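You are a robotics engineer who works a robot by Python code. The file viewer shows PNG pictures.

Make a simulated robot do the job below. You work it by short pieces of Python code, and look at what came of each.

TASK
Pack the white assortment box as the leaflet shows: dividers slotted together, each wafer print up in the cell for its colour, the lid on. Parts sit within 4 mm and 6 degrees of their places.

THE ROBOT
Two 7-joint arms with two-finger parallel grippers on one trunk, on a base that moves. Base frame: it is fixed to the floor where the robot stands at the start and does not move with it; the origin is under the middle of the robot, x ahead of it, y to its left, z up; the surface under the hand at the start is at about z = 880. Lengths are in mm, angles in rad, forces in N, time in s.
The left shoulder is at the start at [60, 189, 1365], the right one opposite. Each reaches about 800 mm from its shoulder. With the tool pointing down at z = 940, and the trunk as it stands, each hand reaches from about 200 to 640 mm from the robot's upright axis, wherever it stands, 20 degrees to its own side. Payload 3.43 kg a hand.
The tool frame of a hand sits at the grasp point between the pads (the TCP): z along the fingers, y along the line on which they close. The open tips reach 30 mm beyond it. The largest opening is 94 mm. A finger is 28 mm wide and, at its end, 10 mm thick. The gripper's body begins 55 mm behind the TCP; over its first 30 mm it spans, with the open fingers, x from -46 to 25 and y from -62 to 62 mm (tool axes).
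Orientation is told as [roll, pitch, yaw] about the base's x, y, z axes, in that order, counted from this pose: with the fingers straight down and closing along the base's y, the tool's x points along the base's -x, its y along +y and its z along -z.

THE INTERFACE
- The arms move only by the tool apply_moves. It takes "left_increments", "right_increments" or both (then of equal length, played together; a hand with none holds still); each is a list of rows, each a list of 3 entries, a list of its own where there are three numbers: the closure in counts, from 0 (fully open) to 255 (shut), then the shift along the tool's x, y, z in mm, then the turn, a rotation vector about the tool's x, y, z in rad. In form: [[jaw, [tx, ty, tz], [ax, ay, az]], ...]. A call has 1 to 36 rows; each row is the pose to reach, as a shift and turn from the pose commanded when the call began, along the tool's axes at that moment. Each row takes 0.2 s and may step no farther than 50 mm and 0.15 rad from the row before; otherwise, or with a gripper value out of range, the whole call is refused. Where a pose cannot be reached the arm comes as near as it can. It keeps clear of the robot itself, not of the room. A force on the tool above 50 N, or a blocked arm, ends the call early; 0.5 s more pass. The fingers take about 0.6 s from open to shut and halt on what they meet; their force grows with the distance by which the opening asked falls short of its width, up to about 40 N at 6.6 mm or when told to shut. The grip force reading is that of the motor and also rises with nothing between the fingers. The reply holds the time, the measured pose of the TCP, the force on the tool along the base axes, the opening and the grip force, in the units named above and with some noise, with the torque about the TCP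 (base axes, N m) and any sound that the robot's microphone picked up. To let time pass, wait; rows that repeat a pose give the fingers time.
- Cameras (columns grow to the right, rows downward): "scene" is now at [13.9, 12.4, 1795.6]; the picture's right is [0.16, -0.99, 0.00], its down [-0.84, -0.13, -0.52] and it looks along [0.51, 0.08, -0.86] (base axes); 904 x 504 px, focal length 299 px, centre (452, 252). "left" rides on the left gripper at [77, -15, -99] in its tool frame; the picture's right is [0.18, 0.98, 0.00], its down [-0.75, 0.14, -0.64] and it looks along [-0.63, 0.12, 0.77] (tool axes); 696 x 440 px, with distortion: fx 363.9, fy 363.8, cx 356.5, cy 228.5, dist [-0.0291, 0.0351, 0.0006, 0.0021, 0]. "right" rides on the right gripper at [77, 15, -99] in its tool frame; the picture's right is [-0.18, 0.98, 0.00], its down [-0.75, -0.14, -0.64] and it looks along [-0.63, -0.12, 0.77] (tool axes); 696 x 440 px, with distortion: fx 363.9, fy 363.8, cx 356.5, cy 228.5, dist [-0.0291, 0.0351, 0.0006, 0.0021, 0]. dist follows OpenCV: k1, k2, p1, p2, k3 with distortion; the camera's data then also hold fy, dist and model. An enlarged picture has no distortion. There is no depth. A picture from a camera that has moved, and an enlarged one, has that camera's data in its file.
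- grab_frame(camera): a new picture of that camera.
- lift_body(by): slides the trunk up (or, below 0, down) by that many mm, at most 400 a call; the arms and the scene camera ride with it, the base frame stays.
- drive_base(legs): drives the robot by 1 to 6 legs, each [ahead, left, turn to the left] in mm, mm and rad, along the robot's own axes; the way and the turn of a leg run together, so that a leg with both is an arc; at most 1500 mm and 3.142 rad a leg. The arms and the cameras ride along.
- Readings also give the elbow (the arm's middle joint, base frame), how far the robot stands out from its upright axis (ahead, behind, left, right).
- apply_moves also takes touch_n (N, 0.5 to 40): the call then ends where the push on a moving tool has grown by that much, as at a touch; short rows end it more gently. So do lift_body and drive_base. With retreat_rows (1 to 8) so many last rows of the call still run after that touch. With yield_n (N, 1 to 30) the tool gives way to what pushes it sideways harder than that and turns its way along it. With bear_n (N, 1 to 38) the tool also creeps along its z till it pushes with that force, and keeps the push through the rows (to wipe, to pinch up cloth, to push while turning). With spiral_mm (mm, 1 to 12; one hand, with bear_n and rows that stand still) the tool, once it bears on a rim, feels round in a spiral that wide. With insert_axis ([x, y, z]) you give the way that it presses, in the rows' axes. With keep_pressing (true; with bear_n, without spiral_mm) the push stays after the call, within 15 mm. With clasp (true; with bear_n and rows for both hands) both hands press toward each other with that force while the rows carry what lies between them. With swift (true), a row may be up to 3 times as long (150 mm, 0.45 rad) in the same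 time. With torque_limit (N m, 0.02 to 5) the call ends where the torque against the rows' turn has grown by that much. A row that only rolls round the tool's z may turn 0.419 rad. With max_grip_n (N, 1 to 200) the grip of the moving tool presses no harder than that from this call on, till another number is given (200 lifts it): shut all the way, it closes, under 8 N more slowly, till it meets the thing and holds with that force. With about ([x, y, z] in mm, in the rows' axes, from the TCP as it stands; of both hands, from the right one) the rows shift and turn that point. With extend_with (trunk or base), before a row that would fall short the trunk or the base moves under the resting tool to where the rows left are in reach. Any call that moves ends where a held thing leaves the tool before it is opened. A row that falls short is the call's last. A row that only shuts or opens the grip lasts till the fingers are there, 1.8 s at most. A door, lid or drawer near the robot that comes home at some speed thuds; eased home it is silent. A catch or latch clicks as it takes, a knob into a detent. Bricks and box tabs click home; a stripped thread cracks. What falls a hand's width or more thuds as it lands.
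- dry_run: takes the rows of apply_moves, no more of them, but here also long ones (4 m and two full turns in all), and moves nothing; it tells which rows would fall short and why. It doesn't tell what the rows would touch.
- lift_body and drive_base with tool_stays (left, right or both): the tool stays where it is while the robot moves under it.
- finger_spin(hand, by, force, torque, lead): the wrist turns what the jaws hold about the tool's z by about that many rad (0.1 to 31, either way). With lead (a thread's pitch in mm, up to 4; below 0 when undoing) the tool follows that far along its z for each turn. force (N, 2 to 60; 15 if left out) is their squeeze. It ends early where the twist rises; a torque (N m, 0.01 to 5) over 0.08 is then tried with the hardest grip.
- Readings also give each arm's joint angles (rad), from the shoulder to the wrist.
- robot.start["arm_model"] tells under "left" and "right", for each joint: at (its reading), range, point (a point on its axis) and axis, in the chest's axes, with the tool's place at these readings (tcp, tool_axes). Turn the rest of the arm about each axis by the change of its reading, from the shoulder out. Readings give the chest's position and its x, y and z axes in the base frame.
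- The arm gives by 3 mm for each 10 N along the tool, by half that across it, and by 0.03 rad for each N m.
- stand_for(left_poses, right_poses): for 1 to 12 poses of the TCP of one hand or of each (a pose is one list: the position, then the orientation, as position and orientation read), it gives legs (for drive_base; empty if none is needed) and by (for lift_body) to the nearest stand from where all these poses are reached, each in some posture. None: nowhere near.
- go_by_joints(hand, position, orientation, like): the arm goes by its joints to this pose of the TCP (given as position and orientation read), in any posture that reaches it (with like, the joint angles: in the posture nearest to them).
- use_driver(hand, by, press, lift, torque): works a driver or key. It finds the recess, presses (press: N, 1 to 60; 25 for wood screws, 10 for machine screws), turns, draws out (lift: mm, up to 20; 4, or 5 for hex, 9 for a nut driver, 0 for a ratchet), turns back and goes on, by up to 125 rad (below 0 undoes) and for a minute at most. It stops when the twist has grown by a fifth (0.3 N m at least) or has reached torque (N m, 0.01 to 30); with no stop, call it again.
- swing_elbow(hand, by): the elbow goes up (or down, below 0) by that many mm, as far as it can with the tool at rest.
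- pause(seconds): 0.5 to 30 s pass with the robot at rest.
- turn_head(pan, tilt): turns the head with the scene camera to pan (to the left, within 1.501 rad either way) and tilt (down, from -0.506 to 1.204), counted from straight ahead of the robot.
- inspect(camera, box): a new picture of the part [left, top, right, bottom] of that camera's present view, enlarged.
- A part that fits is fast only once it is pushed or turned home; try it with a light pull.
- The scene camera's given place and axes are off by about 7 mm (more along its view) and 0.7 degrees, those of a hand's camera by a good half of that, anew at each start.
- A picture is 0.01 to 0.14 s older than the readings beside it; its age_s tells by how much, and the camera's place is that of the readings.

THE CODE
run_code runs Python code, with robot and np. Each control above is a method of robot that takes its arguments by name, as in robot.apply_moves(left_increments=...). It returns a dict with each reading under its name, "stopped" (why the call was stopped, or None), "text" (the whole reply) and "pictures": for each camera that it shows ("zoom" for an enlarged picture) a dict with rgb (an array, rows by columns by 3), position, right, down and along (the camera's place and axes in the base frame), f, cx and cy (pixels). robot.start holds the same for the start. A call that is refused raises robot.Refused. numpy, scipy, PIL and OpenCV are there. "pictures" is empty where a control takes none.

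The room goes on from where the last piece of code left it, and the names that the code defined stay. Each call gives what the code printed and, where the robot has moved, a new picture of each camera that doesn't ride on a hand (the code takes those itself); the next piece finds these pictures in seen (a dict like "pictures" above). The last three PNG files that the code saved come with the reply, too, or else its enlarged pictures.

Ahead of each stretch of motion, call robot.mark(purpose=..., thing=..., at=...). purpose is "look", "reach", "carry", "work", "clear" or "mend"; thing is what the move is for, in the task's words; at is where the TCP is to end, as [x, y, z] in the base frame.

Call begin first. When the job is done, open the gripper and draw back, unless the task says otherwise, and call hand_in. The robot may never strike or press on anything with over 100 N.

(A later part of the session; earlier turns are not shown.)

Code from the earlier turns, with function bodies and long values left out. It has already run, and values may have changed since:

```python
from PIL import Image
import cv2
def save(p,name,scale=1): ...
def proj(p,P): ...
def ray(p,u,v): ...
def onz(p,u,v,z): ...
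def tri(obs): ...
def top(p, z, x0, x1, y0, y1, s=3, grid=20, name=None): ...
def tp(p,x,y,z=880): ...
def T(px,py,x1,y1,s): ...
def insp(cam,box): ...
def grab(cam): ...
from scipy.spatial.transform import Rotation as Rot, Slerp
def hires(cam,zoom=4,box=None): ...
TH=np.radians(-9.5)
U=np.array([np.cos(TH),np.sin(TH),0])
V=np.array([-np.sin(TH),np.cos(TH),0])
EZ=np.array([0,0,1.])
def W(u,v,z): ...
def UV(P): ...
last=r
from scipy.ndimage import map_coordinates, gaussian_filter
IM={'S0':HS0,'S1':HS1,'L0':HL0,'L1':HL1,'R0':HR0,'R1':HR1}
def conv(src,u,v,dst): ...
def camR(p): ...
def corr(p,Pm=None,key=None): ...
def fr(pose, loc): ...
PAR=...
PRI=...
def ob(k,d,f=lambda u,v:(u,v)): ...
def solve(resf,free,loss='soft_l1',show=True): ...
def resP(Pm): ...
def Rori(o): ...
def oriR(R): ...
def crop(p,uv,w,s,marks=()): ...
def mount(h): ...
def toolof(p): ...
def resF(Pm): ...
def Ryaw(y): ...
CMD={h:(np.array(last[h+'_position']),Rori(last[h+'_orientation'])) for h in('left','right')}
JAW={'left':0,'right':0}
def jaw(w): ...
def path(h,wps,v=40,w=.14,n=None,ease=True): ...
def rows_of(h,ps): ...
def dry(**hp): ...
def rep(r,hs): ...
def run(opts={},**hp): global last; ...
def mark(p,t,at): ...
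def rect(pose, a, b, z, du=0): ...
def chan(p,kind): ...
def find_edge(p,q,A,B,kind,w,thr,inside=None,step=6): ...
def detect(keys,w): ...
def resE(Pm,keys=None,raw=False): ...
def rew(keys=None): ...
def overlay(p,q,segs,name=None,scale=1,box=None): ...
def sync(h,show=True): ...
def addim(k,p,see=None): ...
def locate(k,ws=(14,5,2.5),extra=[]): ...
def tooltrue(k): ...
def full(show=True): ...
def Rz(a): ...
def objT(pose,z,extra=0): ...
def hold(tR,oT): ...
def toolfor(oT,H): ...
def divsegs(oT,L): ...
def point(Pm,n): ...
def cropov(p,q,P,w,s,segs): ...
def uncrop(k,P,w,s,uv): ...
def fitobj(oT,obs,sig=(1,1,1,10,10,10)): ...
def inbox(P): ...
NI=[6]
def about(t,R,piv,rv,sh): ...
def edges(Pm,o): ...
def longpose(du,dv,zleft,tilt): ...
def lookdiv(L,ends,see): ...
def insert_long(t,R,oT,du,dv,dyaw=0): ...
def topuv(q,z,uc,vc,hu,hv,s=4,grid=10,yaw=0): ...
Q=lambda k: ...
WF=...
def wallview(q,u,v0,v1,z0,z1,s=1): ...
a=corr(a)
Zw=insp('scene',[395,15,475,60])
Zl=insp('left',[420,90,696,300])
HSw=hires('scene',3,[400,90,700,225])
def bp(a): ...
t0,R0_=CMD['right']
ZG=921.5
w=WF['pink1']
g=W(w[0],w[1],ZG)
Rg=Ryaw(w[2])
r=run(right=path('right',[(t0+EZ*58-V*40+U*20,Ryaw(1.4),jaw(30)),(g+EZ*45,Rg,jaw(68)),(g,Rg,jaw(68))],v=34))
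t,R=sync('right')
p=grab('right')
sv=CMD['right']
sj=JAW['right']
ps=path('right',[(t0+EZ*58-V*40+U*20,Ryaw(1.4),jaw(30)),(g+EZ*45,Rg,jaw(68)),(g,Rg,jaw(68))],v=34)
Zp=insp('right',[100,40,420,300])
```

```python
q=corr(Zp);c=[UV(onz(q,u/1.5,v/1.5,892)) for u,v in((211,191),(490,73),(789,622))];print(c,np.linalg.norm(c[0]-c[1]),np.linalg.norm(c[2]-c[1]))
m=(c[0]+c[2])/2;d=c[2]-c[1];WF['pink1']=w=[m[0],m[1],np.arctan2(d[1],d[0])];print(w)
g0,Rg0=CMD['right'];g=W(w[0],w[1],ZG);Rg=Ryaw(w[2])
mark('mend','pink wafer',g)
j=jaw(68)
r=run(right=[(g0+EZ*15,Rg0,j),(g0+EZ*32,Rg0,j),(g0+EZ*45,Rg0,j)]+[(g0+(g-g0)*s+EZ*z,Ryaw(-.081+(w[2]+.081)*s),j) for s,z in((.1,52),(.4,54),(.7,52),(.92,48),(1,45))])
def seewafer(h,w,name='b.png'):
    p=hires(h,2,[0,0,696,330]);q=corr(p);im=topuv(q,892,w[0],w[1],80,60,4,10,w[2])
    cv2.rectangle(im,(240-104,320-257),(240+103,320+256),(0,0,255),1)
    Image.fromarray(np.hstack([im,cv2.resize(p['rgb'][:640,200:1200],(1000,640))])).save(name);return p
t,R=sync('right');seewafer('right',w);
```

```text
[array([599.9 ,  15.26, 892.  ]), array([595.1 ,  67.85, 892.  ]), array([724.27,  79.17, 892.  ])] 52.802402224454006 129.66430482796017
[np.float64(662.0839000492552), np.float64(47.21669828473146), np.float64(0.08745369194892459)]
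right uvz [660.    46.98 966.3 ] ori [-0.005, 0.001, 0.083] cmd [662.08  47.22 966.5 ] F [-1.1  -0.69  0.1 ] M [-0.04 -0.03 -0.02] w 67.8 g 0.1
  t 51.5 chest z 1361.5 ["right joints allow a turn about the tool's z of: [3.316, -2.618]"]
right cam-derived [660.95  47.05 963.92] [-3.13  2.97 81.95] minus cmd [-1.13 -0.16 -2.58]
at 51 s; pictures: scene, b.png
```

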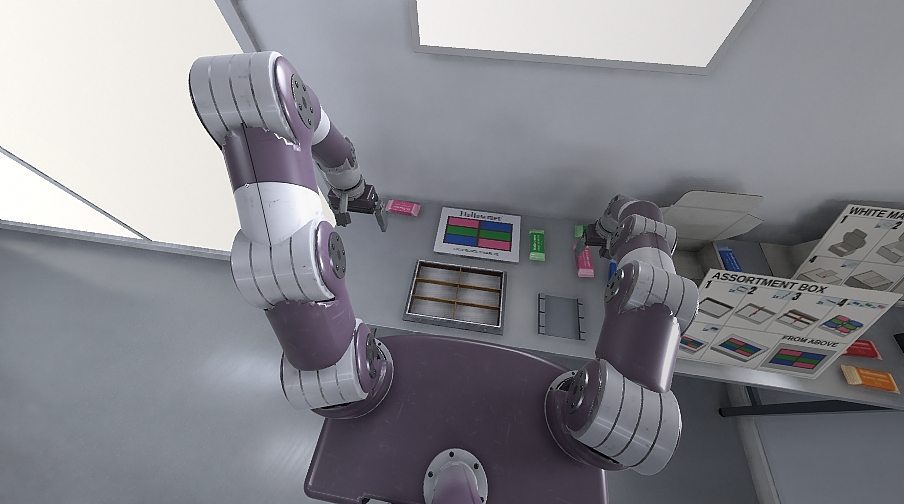

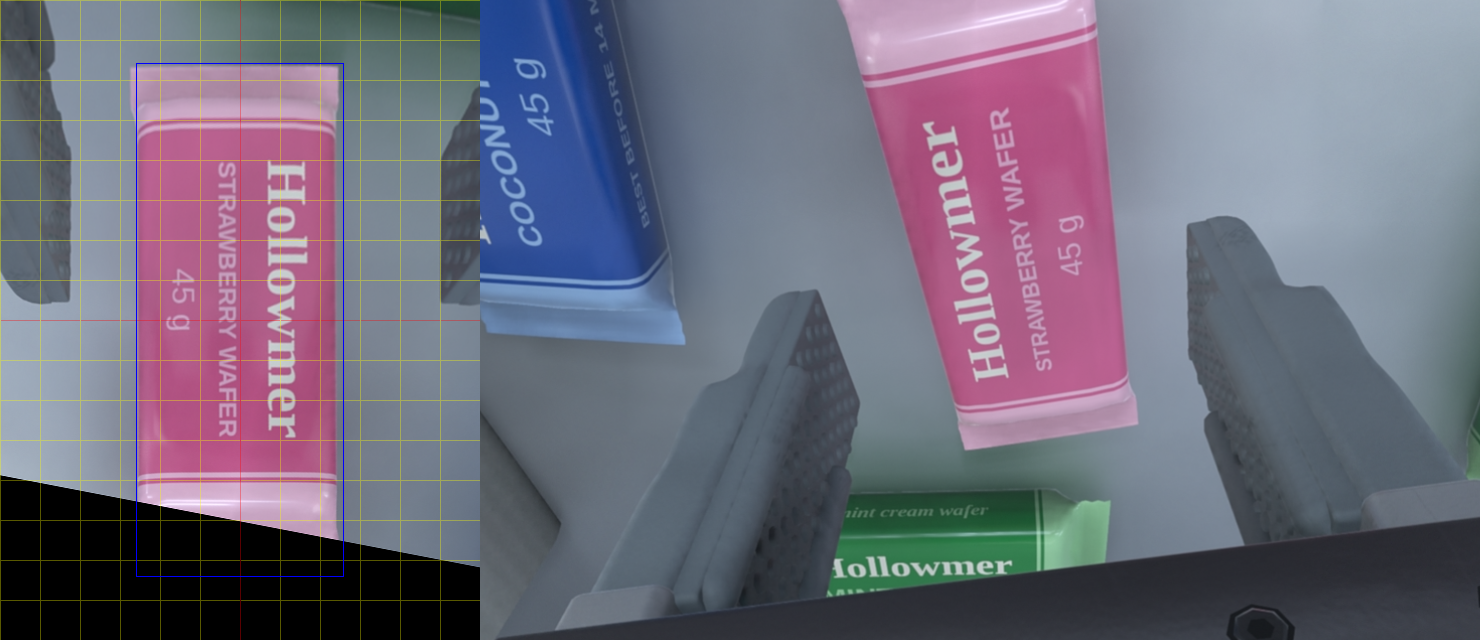

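```python
def line(h,g,Rg,j,fr_=(.2,.55,.85,1)):
    p0,R0=CMD[h];sl=Slerp([0,1],Rot.from_matrix([R0,Rg]))
    out=[]
    for s in fr_:
        s2=min(1,s*2);p=p0+(g-p0)*s2;p[2]=p0[2]+(g[2]-p0[2])*s;out.append((p,sl(s2).as_matrix(),j))
    return out
g=g+V*.8+U*.5
mark('reach','pink wafer',g)
r=run(right=line('right',g,Rg,jaw(68)))
assert abs(r['right_wrist_force'][2])<3
r=run(dict(max_grip_n=8),right=[(g,Rg,255)])
def inhand(h,name='b.png',zt=17.7):
    p=hires(h,2,[0,0,696,330]);q=corr(p);t,R=toolof(p);s=5
    xs=-70+(np.arange(140*s)+.5)/s;ys=45-(np.arange(90*s)+.5)/s;X,Y=np.meshgrid(xs,ys,indexing='ij')
    uv=proj(q,t+np.stack([X,Y,np.full_like(X,zt)],-1)@R.T).astype(np.float32)
    im=cv2.remap(p['rgb'],uv[...,0],uv[...,1],cv2.INTER_CUBIC)
    for x in(-41,0,41):cv2.line(im,(0,(70+x)*s),(90*s,(70+x)*s),(255,255,0),1)
    for y in(-25,0,25):cv2.line(im,((45+y)*s,0),((45+y)*s,140*s),(255,255,0),1)
    Image.fromarray(np.hstack([im,np.pad(p['rgb'][:,200:1200],((0,40),(0,0),(0,0)))])).save(name);return p
t,R=sync('right');inhand('right');
```

```text
right uvz [659.11  49.26 920.6 ] ori [-0.003, 0.003, 0.083] cmd [662.58  48.02 921.5 ] F [-0.56 -0.3  -0.5 ] M [ 0.04 -0.02 -0.01] w 67.8 g 0.0
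  t 52.7 chest z 1359.8 ["right joints allow a turn about the tool's z of: [3.316, -2.618]"]
right uvz [658.6   48.67 920.2 ] ori [0.0, 0.001, 0.083] cmd [662.58  48.02 921.5 ] F [ 0.86 -0.26  0.2 ] M [-0.04  0.1  -0.01] w 49.6 g 10.0
  t 54.5 chest z 1359.8 ["right joints allow a turn about the tool's z of: [3.316, -2.618]"]
right cam-derived [659.86  48.85 920.43] [ 0.45  2.1  81.99] minus cmd [-2.73  0.83 -1.07]
at 55 s; pictures: scene, b.png
```

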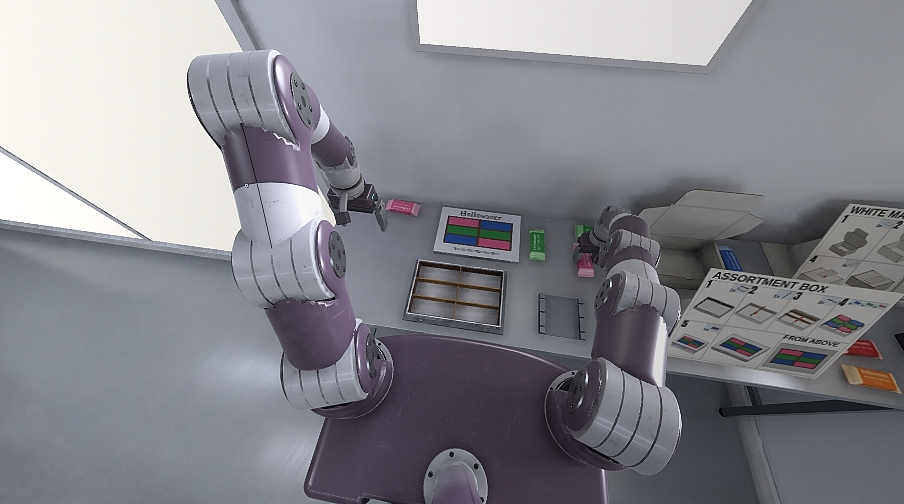

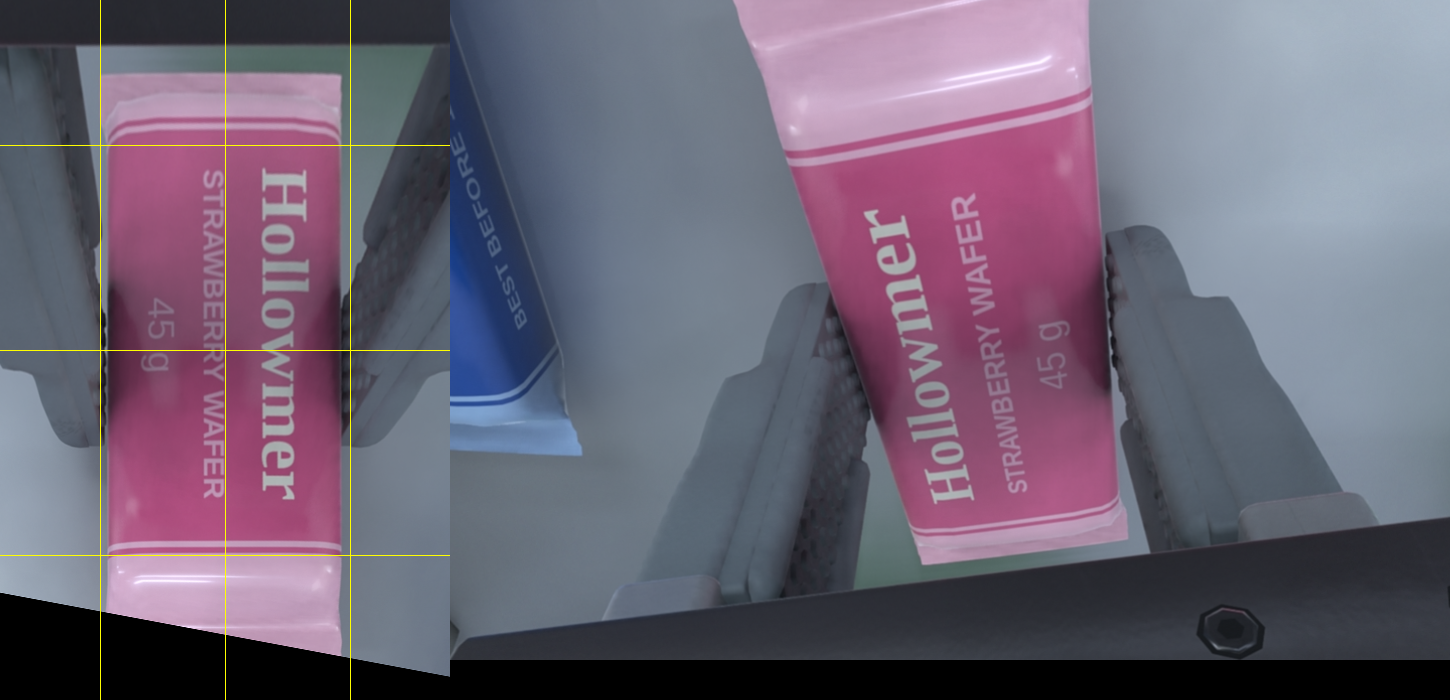

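```python
CELL={'NR':(-59.1,-68.7),'NL':(-59.1,68.5),'MR':(.3,-68.7),'ML':(.3,68.5),'FR':(59.4,-68.7),'FL':(59.4,68.5)}
def cellpose(c,yaw,dx,z):
    Rg=Ryaw(yaw+PAR['box'][2]*1e-3);return fr(PAR['box'],[*CELL[c],z])-Rg@[dx,0,0],Rg
def carry(h,g,Rg,up=85,mid=None):
    p0,R0=CMD[h];sl=Slerp([0,1],Rot.from_matrix([R0,Rg]));top_=p0[2]+up
    f=(lambda s:sl(s).as_matrix()) if mid is None else (lambda s:Slerp([0,.5,1],Rot.from_matrix([R0,mid,Rg]))(s).as_matrix())
    def at(s,z):p=p0+(g-p0)*s;p[2]=z;return p
    return [(p0+EZ*6,R0,255)]+path(h,[(p0+EZ*50,R0,255),(at(.15,top_),f(.15),255),(at(.5,top_+5),f(.5),255),(at(.85,top_),f(.88),255),(at(1,g[2]+12),Rg,255),(g,Rg,255)],v=30)
g,Rg=cellpose('NR',np.pi/2,-2,968)
mark('carry','pink wafer',g-EZ*21)
r=run(right=carry('right',g,Rg))
PAR['dN2']=np.r_[PAR['box']+[-29.3,0,0],908.];PRI['dN2']=(PAR['dN2'].copy(),np.array([2,.5,10,.5]))
def overcell(h,c,dx):
    n=NI[0];NI[0]+=1;k=f'H{n}';see=['box','dS2','dF2','dN2']
    addim(k,hires(h,3,[0,0,696,330]),see);locate(k,(12,4,2.5));t,R=tooltrue(k)
    e=inbox(t+R@[dx,0,28])[:2]-CELL[c];print('wafer off cell',e)
    a=overlay(IM[k],Q(k),sum([edges(PAR,o) for o in see],[]))
    uv=proj(corr(grab('scene')),fr(PAR['box'],[*CELL[c],915]));z=insp('scene',[uv[0]-45,uv[1]-25,uv[0]+45,uv[1]+25])
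    Image.fromarray(np.hstack([cv2.resize(a,(1063,504),interpolation=cv2.INTER_AREA),z['rgb'][:504,150:750].astype(np.uint8)])).save('b.png')
    return t,R,e
t,R,e=overcell('right','NR',-2)
```

```text
right uvz [409.1  388.45 968.9 ] ori [0.004, 0.003, 1.573] cmd [412.3  386.47 968.  ] F [-0.33  0.15  0.1 ] M [-0.02  0.01 -0.01] w 49.6 g 10.0
  t 59.0 chest z 1362.6 ["right joints allow a turn about the tool's z of: [6.283, -4.887]"]
H17 [-0.51 -0.95 -0.34 -1.49 -0.3  -0.46] [('box', [1, 3, 5, 8, 9], 0.28), ('dS2', [0, 1, 2, 3], 1.16), ('dF2', [1, 3], 0.16)]
H17 tool [410.89 387.01 968.67] [   2.41    1.82 1571.62]
wafer off cell [-1.47  0.5 ]
at 59 s; pictures: scene, b.png
```

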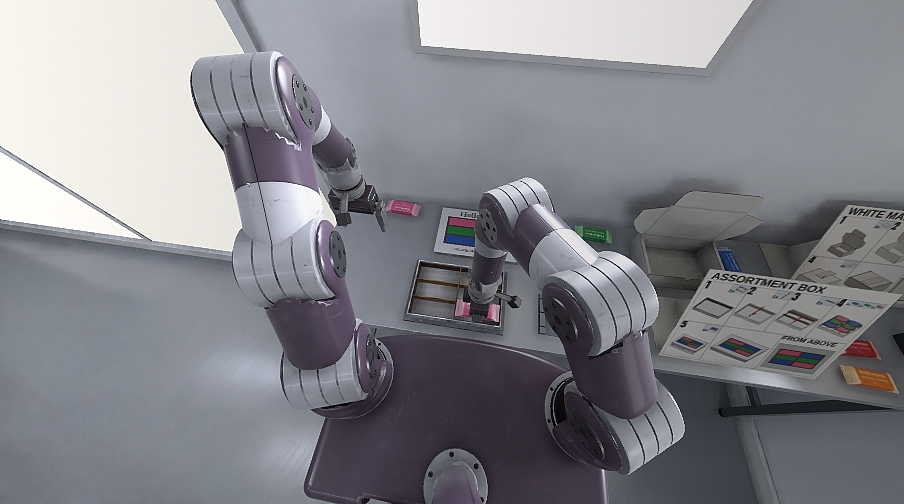

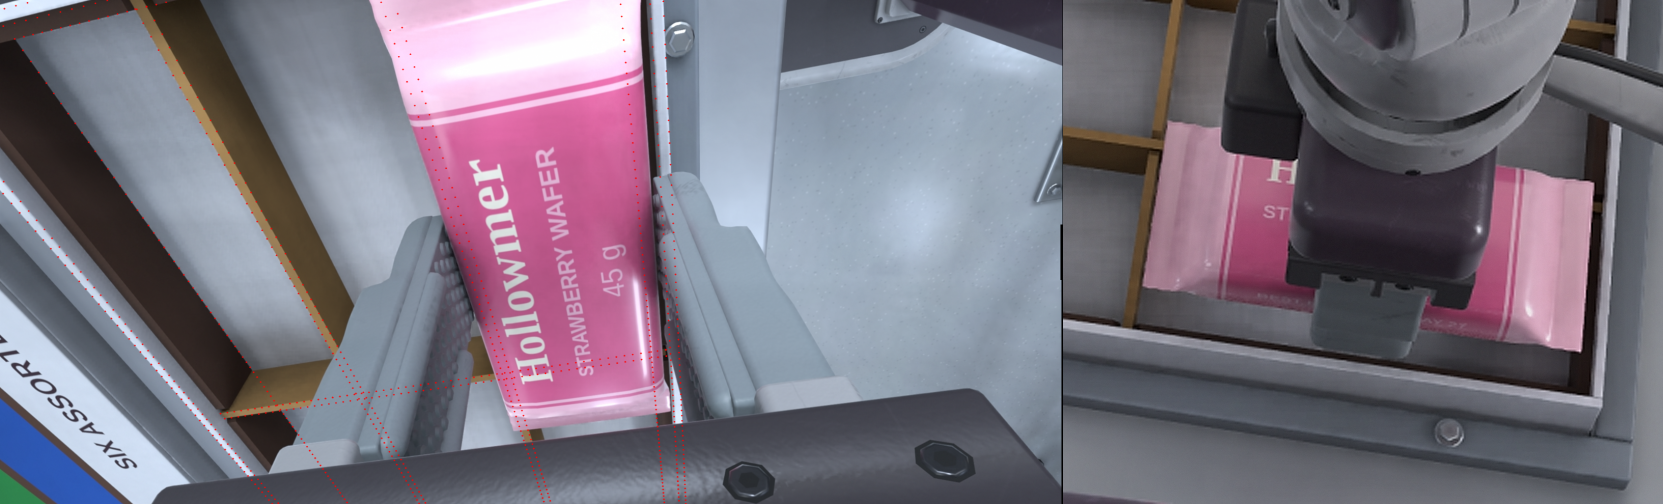

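```python
def setin(h,c,yaw,dx,t,R,z):
    CMD[h]=(t,R);g,Rg=cellpose(c,yaw,dx,z)
    r=run(dict(touch_n=3),**{h:line(h,g,Rg,255,(.25,.5,.75,.92,1))})
    return r
r=setin('right','NR',np.pi/2,-2,t,R,947.2)
assert r['right_position'][2]<950
def release(h,thing,wd=62):
    g,Rg=CMD[h];mark('clear',thing,g+EZ*20)
    return run(**{h:[(g,Rg,jaw(wd)),(g+EZ*4,Rg,jaw(wd)),(g+EZ*20,Rg,jaw(wd+2))]})
r=release('right','pink wafer')
p=grab('right');save(p,'a.png',1.5)
```

```text
right uvz [410.65 385.87 947.  ] ori [0.004, 0.005, 1.572] cmd [412.3  386.47 947.2 ] F [-0.23  0.77 -0.9 ] M [ 0.   -0.01 -0.02] w 49.6 g 9.8
  t 61.0 chest z 1362.9 ["right joints allow a turn about the tool's z of: [6.283, -4.887]"]
right uvz [412.26 385.93 965.9 ] ori [-0.002, -0.007, 1.579] cmd [412.3  386.47 967.2 ] F [ 0.23 -0.16 -0.2 ] M [ 0.    0.   -0.01] w 64.6 g 0.0
  t 62.5 chest z 1362.9 ["right joints allow a turn about the tool's z of: [6.283, -4.887]"]
at 63 s; pictures: scene, a.png
```

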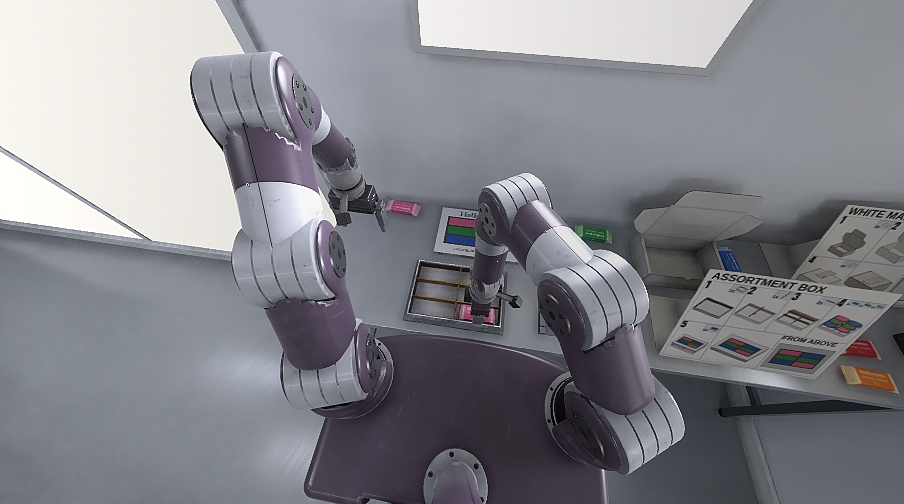

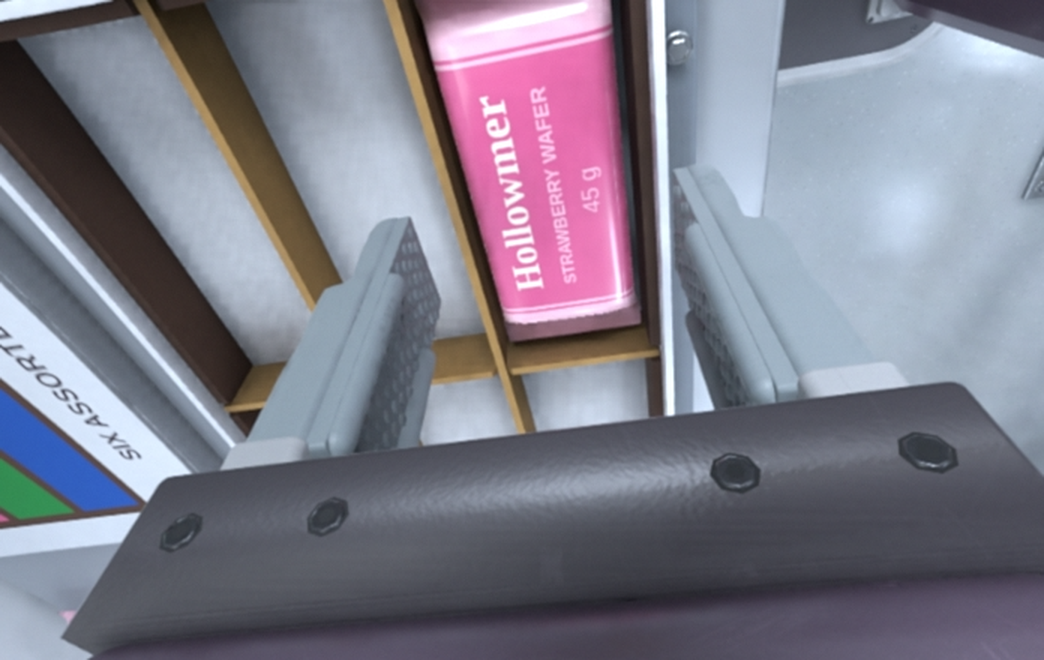

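```python
def reach(h,g,Rg,j,top_=1015,mid=None):
    p0,R0=CMD[h];sl=Slerp([0,1],Rot.from_matrix([R0,Rg]));f=lambda s:sl(s).as_matrix()
    def at(s,z):p=p0+(g-p0)*s;p[2]=z;return p
    return path(h,[(at(.1,top_-10),f(.1),j),(at(.5,top_+5),f(.55),j),(at(.88,top_),f(.95),j),(at(1,g[2]+12),Rg,j),(g,Rg,j)],v=30)
w=WF['blue1'];g=W(w[0],w[1],ZG);Rg=Ryaw(w[2])
ps=reach('right',g+EZ*50,Rg,jaw(68));dry(right=ps+[(g,Rg,jaw(68))])
mark('reach','blue wafer',g)
r=run(right=ps);t,R=sync('right');p=seewafer('right',w)
Zs=insp('scene',[395,255,520,335]);save(Zs,'a.png')
```

```text
every row is in reach
right uvz [615.74 -56.35 968.9 ] ori [0.0, 0.0, -0.169] cmd [616.5 -57.4 971.5] F [ 0.05 -0.9   0.5 ] M [ 0.01 -0.04  0.01] w 67.5 g 0.0
  t 67.5 chest z 1363.9 ["right joints allow a turn about the tool's z of: [3.316, -2.618]"]
right cam-derived [616.77 -58.56 969.32] [   0.93    0.82 -168.98] minus cmd [ 0.27 -1.16 -2.18]
at 68 s; pictures: scene, b.png, a.png
```

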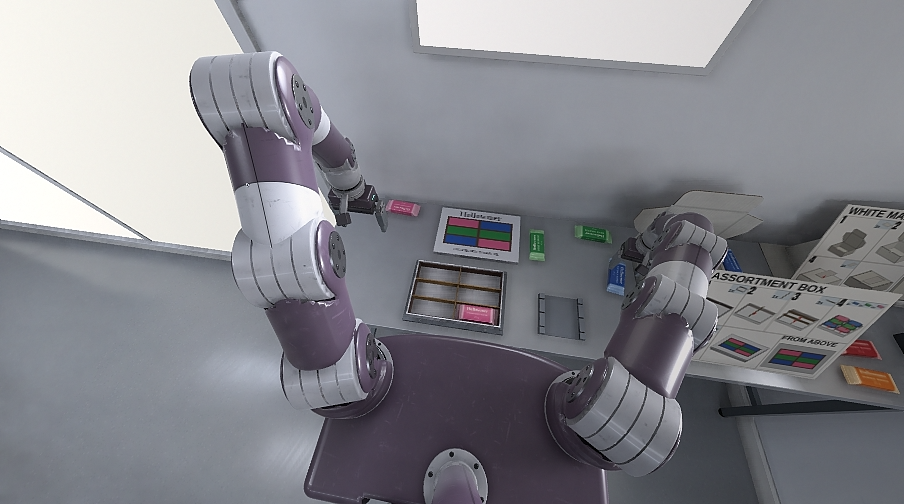

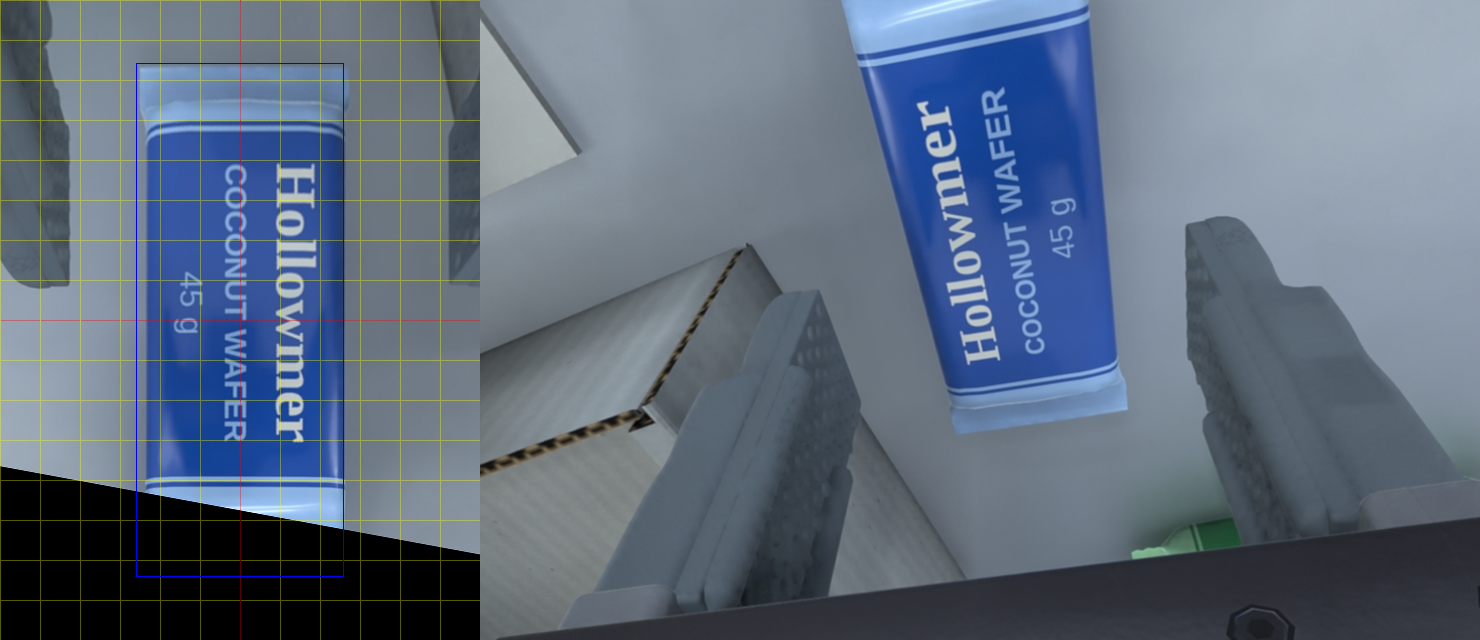

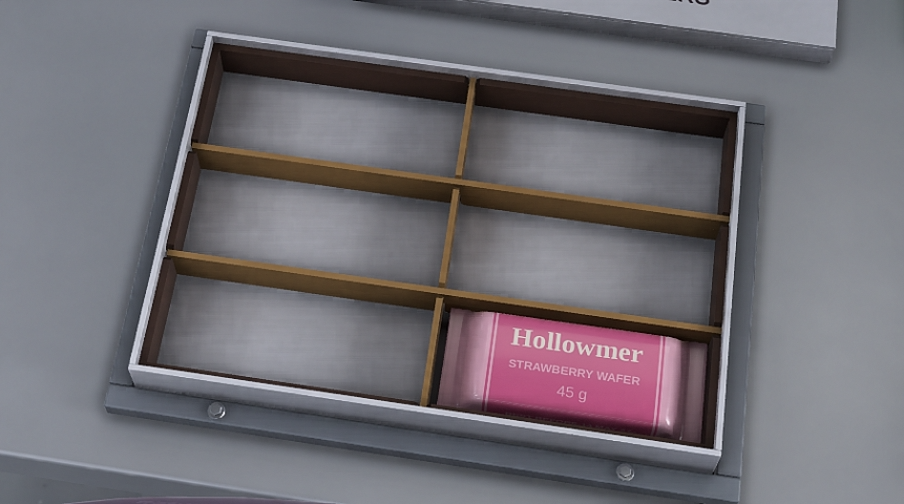

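```python
def grip(h,g,Rg,j):
    r=run(**{h:line(h,g,Rg,j,(.15,.45,.75,.93,1))})
    assert np.linalg.norm(r[h+'_wrist_force'])<3
    return run(dict(max_grip_n=8),**{h:[(g,Rg,255)]})
def waferdx(p):
    q=corr(p);t,R=toolof(p);xs=np.arange(-62,58,.1);out=[]
    zt=t[2]-904.7 if t[2]<930 else 16
    P=t+np.stack(np.broadcast_arrays(xs[:,None],np.linspace(-15,15,31)[None],zt),-1)@R.T;uv=proj(q,P)
    I=map_coordinates(p['rgb'].astype(float).min(2),[uv[...,1],uv[...,0]],order=1);g_=gaussian_filter(np.gradient(np.median(I,1)),2)
    best=max(((-g_[i]+g_[j],i,j) for i in range(len(xs)) for j in range(i+770,min(i+835,len(xs)))))
    print('inner edges',xs[best[1]],xs[best[2]],'zt',zt);return (xs[best[1]]+xs[best[2]])/2
r=grip('right',g+EZ*1,Rg,jaw(68))
t,R=sync('right');p=inhand('right',zt=t[2]-904.7);dx=waferdx(p);print(dx)
```

```text
right uvz [616.81 -57.28 920.8 ] ori [0.002, 0.0, -0.169] cmd [616.5 -57.4 922.5] F [0.25 0.35 1.3 ] M [-0.   -0.05  0.02] w 67.5 g 0.0
  t 69.1 chest z 1363.9 ["right joints allow a turn about the tool's z of: [3.316, -2.618]"]
right uvz [616.62 -57.32 920.9 ] ori [0.006, -0.001, -0.17] cmd [616.5 -57.4 922.5] F [-0.44  0.84  1.  ] M [ 0.02 -0.09 -0.02] w 49.7 g 10.6
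  t 71.0 chest z 1363.9 ["right joints allow a turn about the tool's z of: [3.316, -2.618]"]
right cam-derived [616.82 -57.5  920.87] [   5.64   -0.72 -168.37] minus cmd [ 0.32 -0.1  -1.63]
inner edges -40.29999999999969 42.30000000000149 zt 16.17212861991743
1.0000000000008988
at 71 s; pictures: scene, b.png
```

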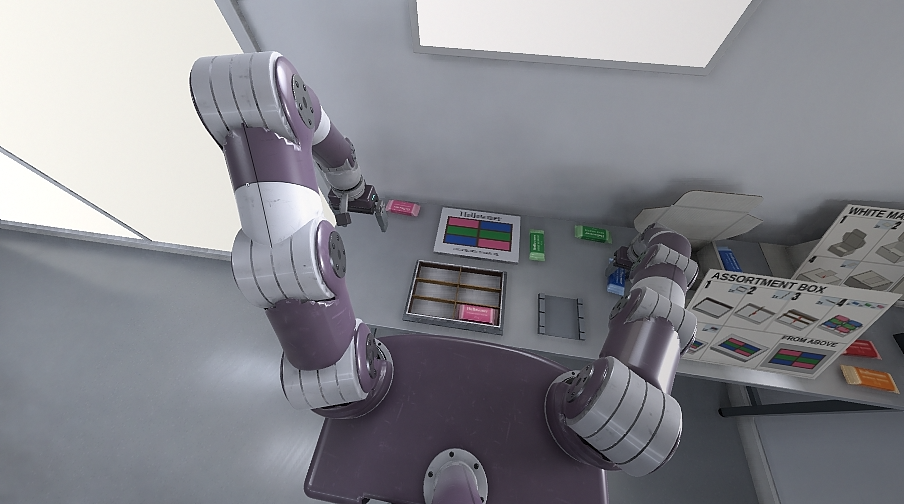

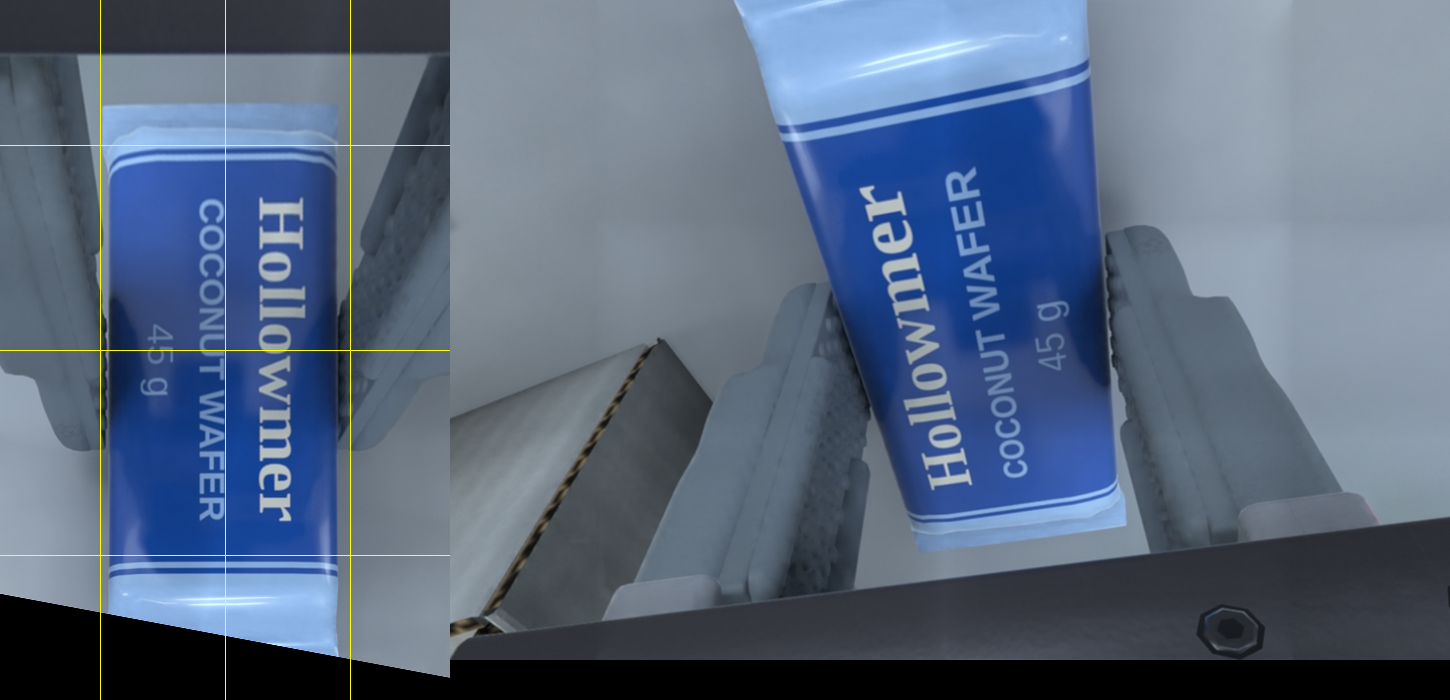

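```python
dx=2.1
g,Rg=cellpose('NL',np.pi/2,dx,968)
ps=carry('right',g,Rg);print(len(ps));dry(right=ps)
mark('carry','blue wafer',g-EZ*21)
r=run(right=ps)
t,R,e=overcell('right','NL',dx)
```

```text
26
every row is in reach
right uvz [409.7  527.25 967.6 ] ori [0.004, -0.005, 1.576] cmd [411.72 527.77 968.  ] F [-0.46  0.33  0.3 ] M [ 0.02 -0.01 -0.02] w 49.7 g 10.0
  t 77.3 chest z 1362.5 ["right joints allow a turn about the tool's z of: [3.665, -2.269]"]
H18 [ 0.64 -0.41  1.07 -1.92 -1.32  0.71] [('box', [1, 2, 3, 5, 6, 7, 9, 10], 0.34), ('dF2', [1, 3], 0.25)]
H18 tool [412.44 528.02 967.57] [   1.84   -5.03 1575.98]
wafer off cell [0.68 0.39]
at 77 s; pictures: scene, b.png
```

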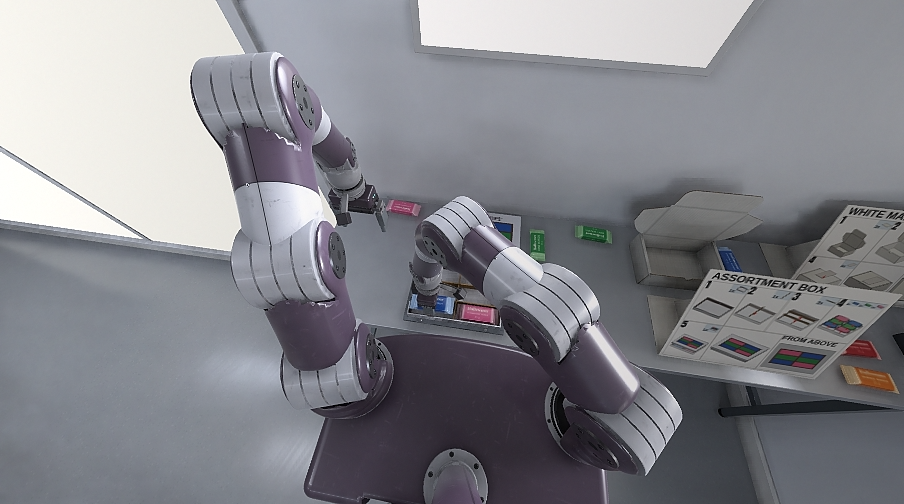

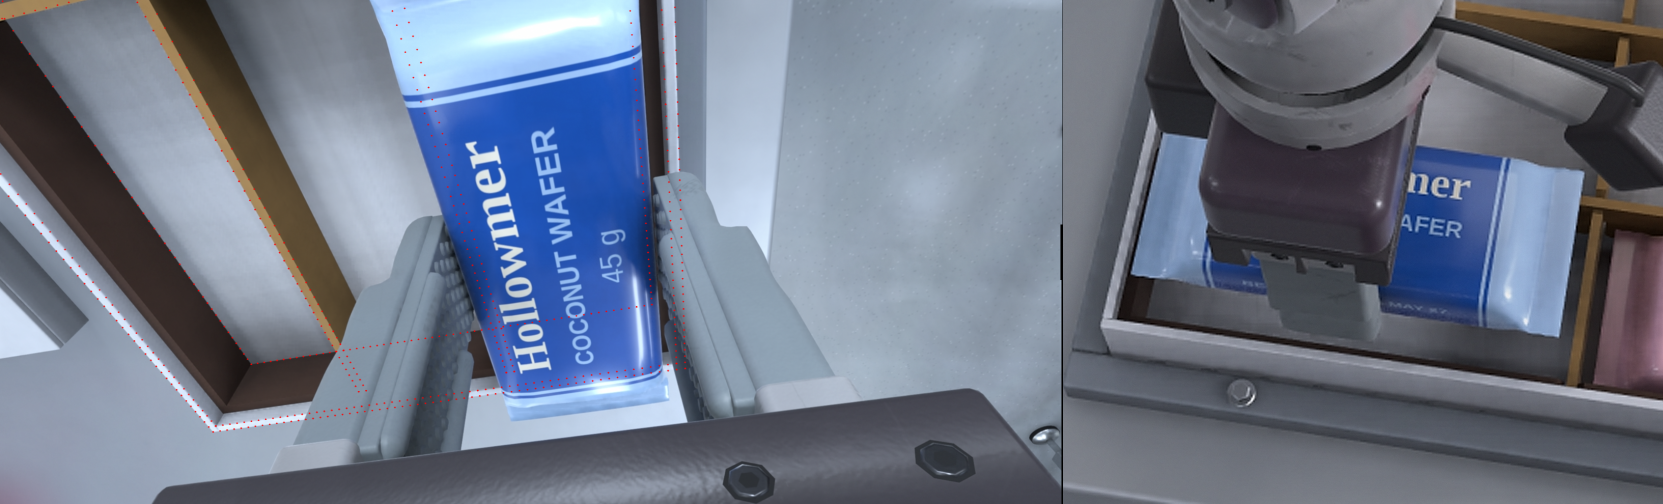

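```python
r=setin('right','NL',np.pi/2,dx,t,R,947.2)
assert r['right_position'][2]<950 and not r['stopped']
r=release('right','blue wafer')
p=grab('right');save(p,'a.png',1.2)
HS19=hires('scene',6,[620,180,800,290]);addim('S19',HS19,[]);PAR['im_S19']=np.zeros(6);save(HS19,'b.png',1.3);NI[0]=20
print(r['text'])
```

```text
right uvz [410.34 527.05 947.2 ] ori [0.004, 0.005, 1.577] cmd [411.72 527.77 947.2 ] F [ 1.05 -0.23 -0.6 ] M [ 0.02 -0.02  0.02] w 49.7 g 10.6
  t 78.7 chest z 1362.5 ["right joints allow a turn about the tool's z of: [3.665, -2.269]"]
right uvz [410.6  528.52 967.1 ] ori [-0.001, 0.006, 1.576] cmd [411.72 527.77 967.2 ] F [ 0.81 -0.57 -0.2 ] M [-0.01  0.02  0.01] w 64.4 g 0.0
  t 80.2 chest z 1362.5 ["right joints allow a turn about the tool's z of: [3.665, -2.269]"]
time_s: 80.2
left_position: [625.7, 614.8, 1184.1]
left_orientation: [0.001, 0.0, -0.17]
left_wrist_force: [-0.3, 0.3, 0.0]
left_moment: [0.01, -0.02, -0.02]
left_grip_width: 93.9
left_gripper_force: 0.1
left_joint angles: [0.319, 0.555, 0.112, 1.916, -0.002, 0.559, -0.318]
left_elbow: [452.2, 587.2, 1602.6]
right_position: [492.2, 453.5, 967.1]
right_orientation: [-0.001, 0.006, 1.41]
right_wrist_force: [0.7, -0.7, -0.2]
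right_moment: [-0.01, 0.02, 0.01]
right_grip_width: 64.4
right_gripper_force: 0.0
right_joint angles: [-0.888, 1.096, 0.332, 1.445, -0.016, 0.271, -0.677]
right_elbow: [411.7, 384.0, 1422.7]
right joints allow a turn about the tool's z of: [3.665, -2.269]
trunk travel left (down, up): [-936.0, 54.0]
robot x, y, heading: [154.8, 379.9, -0.17]
stands out: [476.0, 241.0, 373.0, 279.0]
chest position: [156.9, 381.3, 1362.5]
chest axes: [[0.9857, -0.1683, -0.0017], [0.1683, 0.9857, -0.0015], [0.0019, 0.0012, 1.0]]
head pan, tilt: [0.157, 1.025]
at 80 s; pictures: scene, a.png, b.png
```

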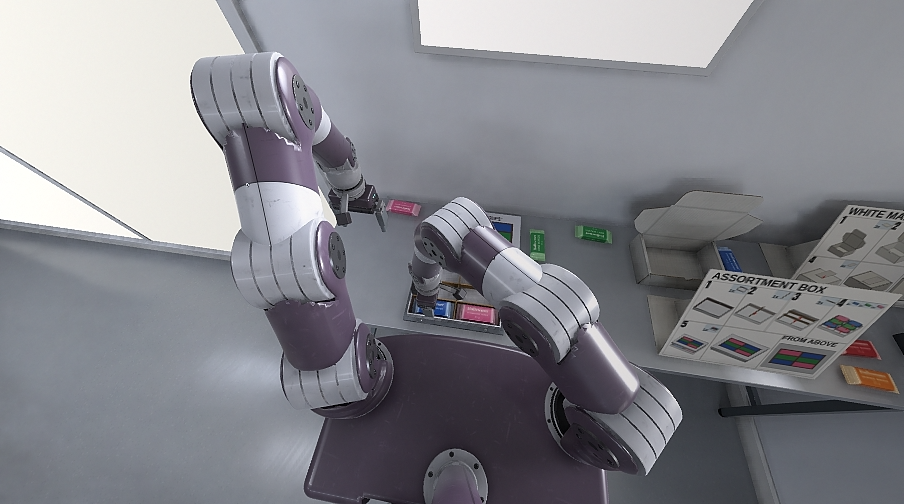

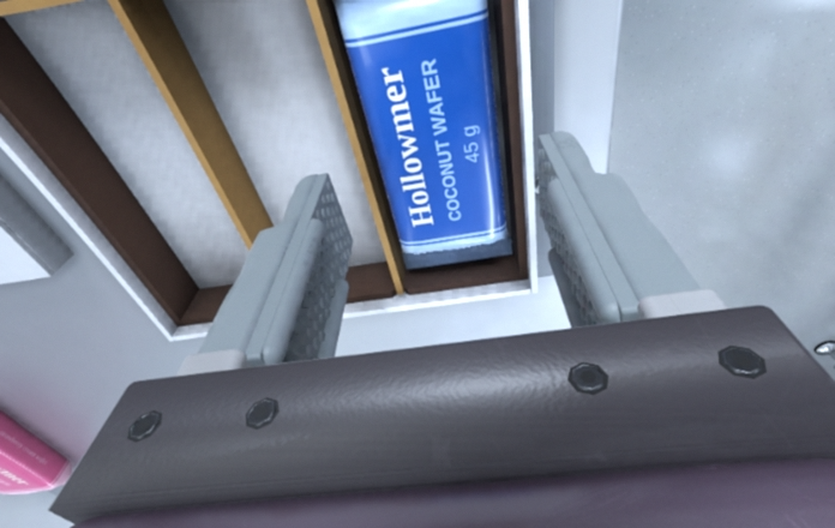

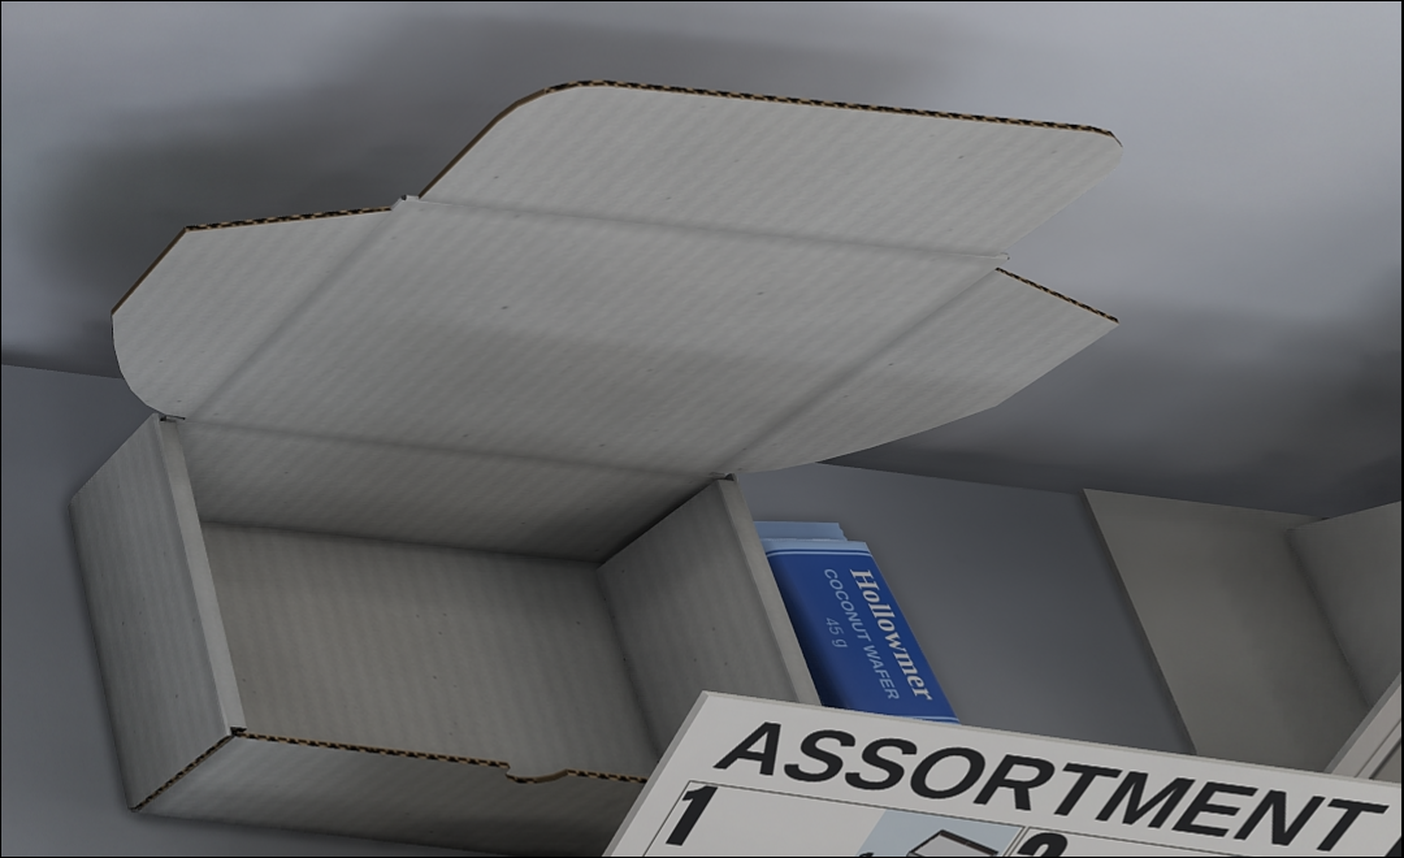

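```python
mark('reach','blue wafer',W(705,-443,922))
r=run(right=path('right',[(W(418,510,1020),Ryaw(1.55),jaw(66)),(W(475,340,1170),Ryaw(1.3),jaw(66))],v=36))
p=grab('right');q=corr(p)
segs=[(W(360-110,150,z),W(360-110,650,z)) for z in(880,950)]
overlay(p,q,segs,'a.png',1.6);
```

```text
right uvz [ 471.8   339.73 1171.2 ] ori [-0.001, 0.001, 1.306] cmd [ 475.  340. 1170.] F [ 0.16 -0.38 -0.4 ] M [-0.02 -0.01 -0.01] w 64.4 g 0.1
  t 82.6 chest z 1363.0 ["right joints allow a turn about the tool's z of: [3.84, -2.094]"]
at 83 s; pictures: scene, a.png
```

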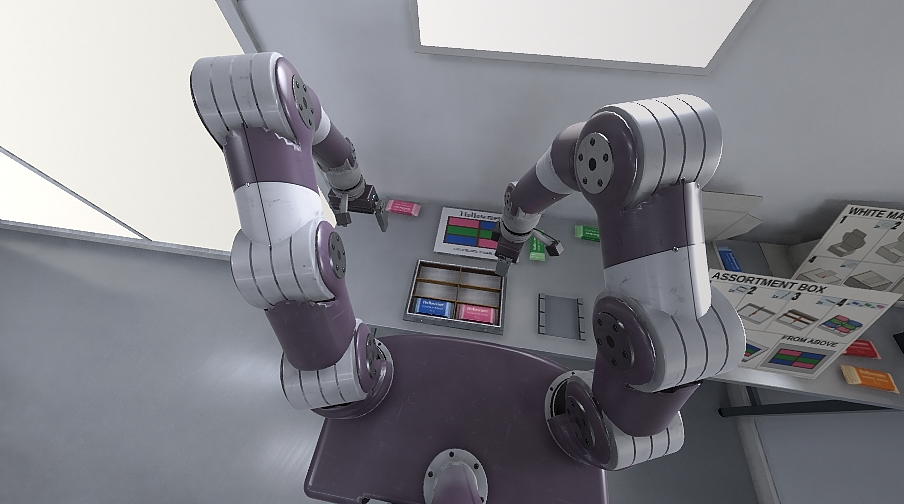

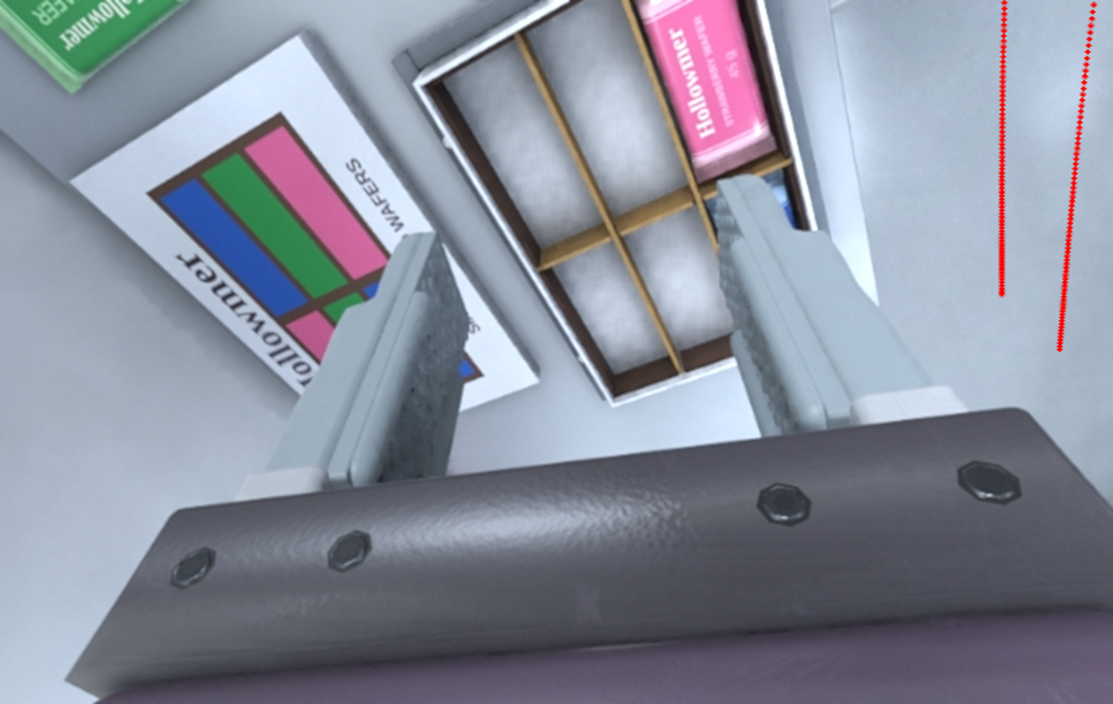

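```python
r=run(right=path('right',[(W(545,212,1235),Ryaw(.14),jaw(66))],v=30))
def drive(u,v):
    global last
    x,y,hd=last['robot x, y, heading'];d=Rz(-hd)@(W(u,v,0)-[x,y,0])
    r=robot.drive_base(legs=[[float(d[0]),float(d[1]),0]]);last=r
    for h in CMD: CMD[h]=sync(h,False)
    rep(r,CMD);print(UV(r['robot x, y, heading']),r['stopped'])
drive(200,-250)
HS20=hires('scene',4,[430,170,720,400]);addim('S20',HS20,[]);save(HS20,'a.png',1.1)
HR20=hires('right',2,[0,0,696,330]);addim('R20',HR20,[]);save(HR20,'b.png');NI[0]=21
```

```text
right uvz [ 543.54  214.55 1236.4 ] ori [-0.002, 0.003, 0.145] cmd [ 545.  212. 1235.] F [-0.11 -0.53  0.2 ] M [-0.01  0.04  0.03] w 64.4 g 0.1
  t 85.4 chest z 1363.0 ["right joints allow a turn about the tool's z of: [3.142, -2.793]"]
left uvz [ 625.89   72.7  1184.6 ] ori [-0.001, 0.0, -0.002] cmd [ 625.37   71.73 1184.71] F [-0.87 -0.25 -0.6 ] M [-0.01 -0.    0.  ] w 93.9 g 0.1
right uvz [ 654.21 -421.3  1236.3 ] ori [-0.004, 0.004, 0.149] cmd [ 653.85 -421.63 1237.68] F [ 0.15 -0.89 -0.1 ] M [-0.03  0.04  0.  ] w 64.4 g 0.0
  t 89.2 chest z 1361.7 []
[ 195.05 -236.75   -0.17] None
at 89 s; pictures: scene, a.png, b.png
```

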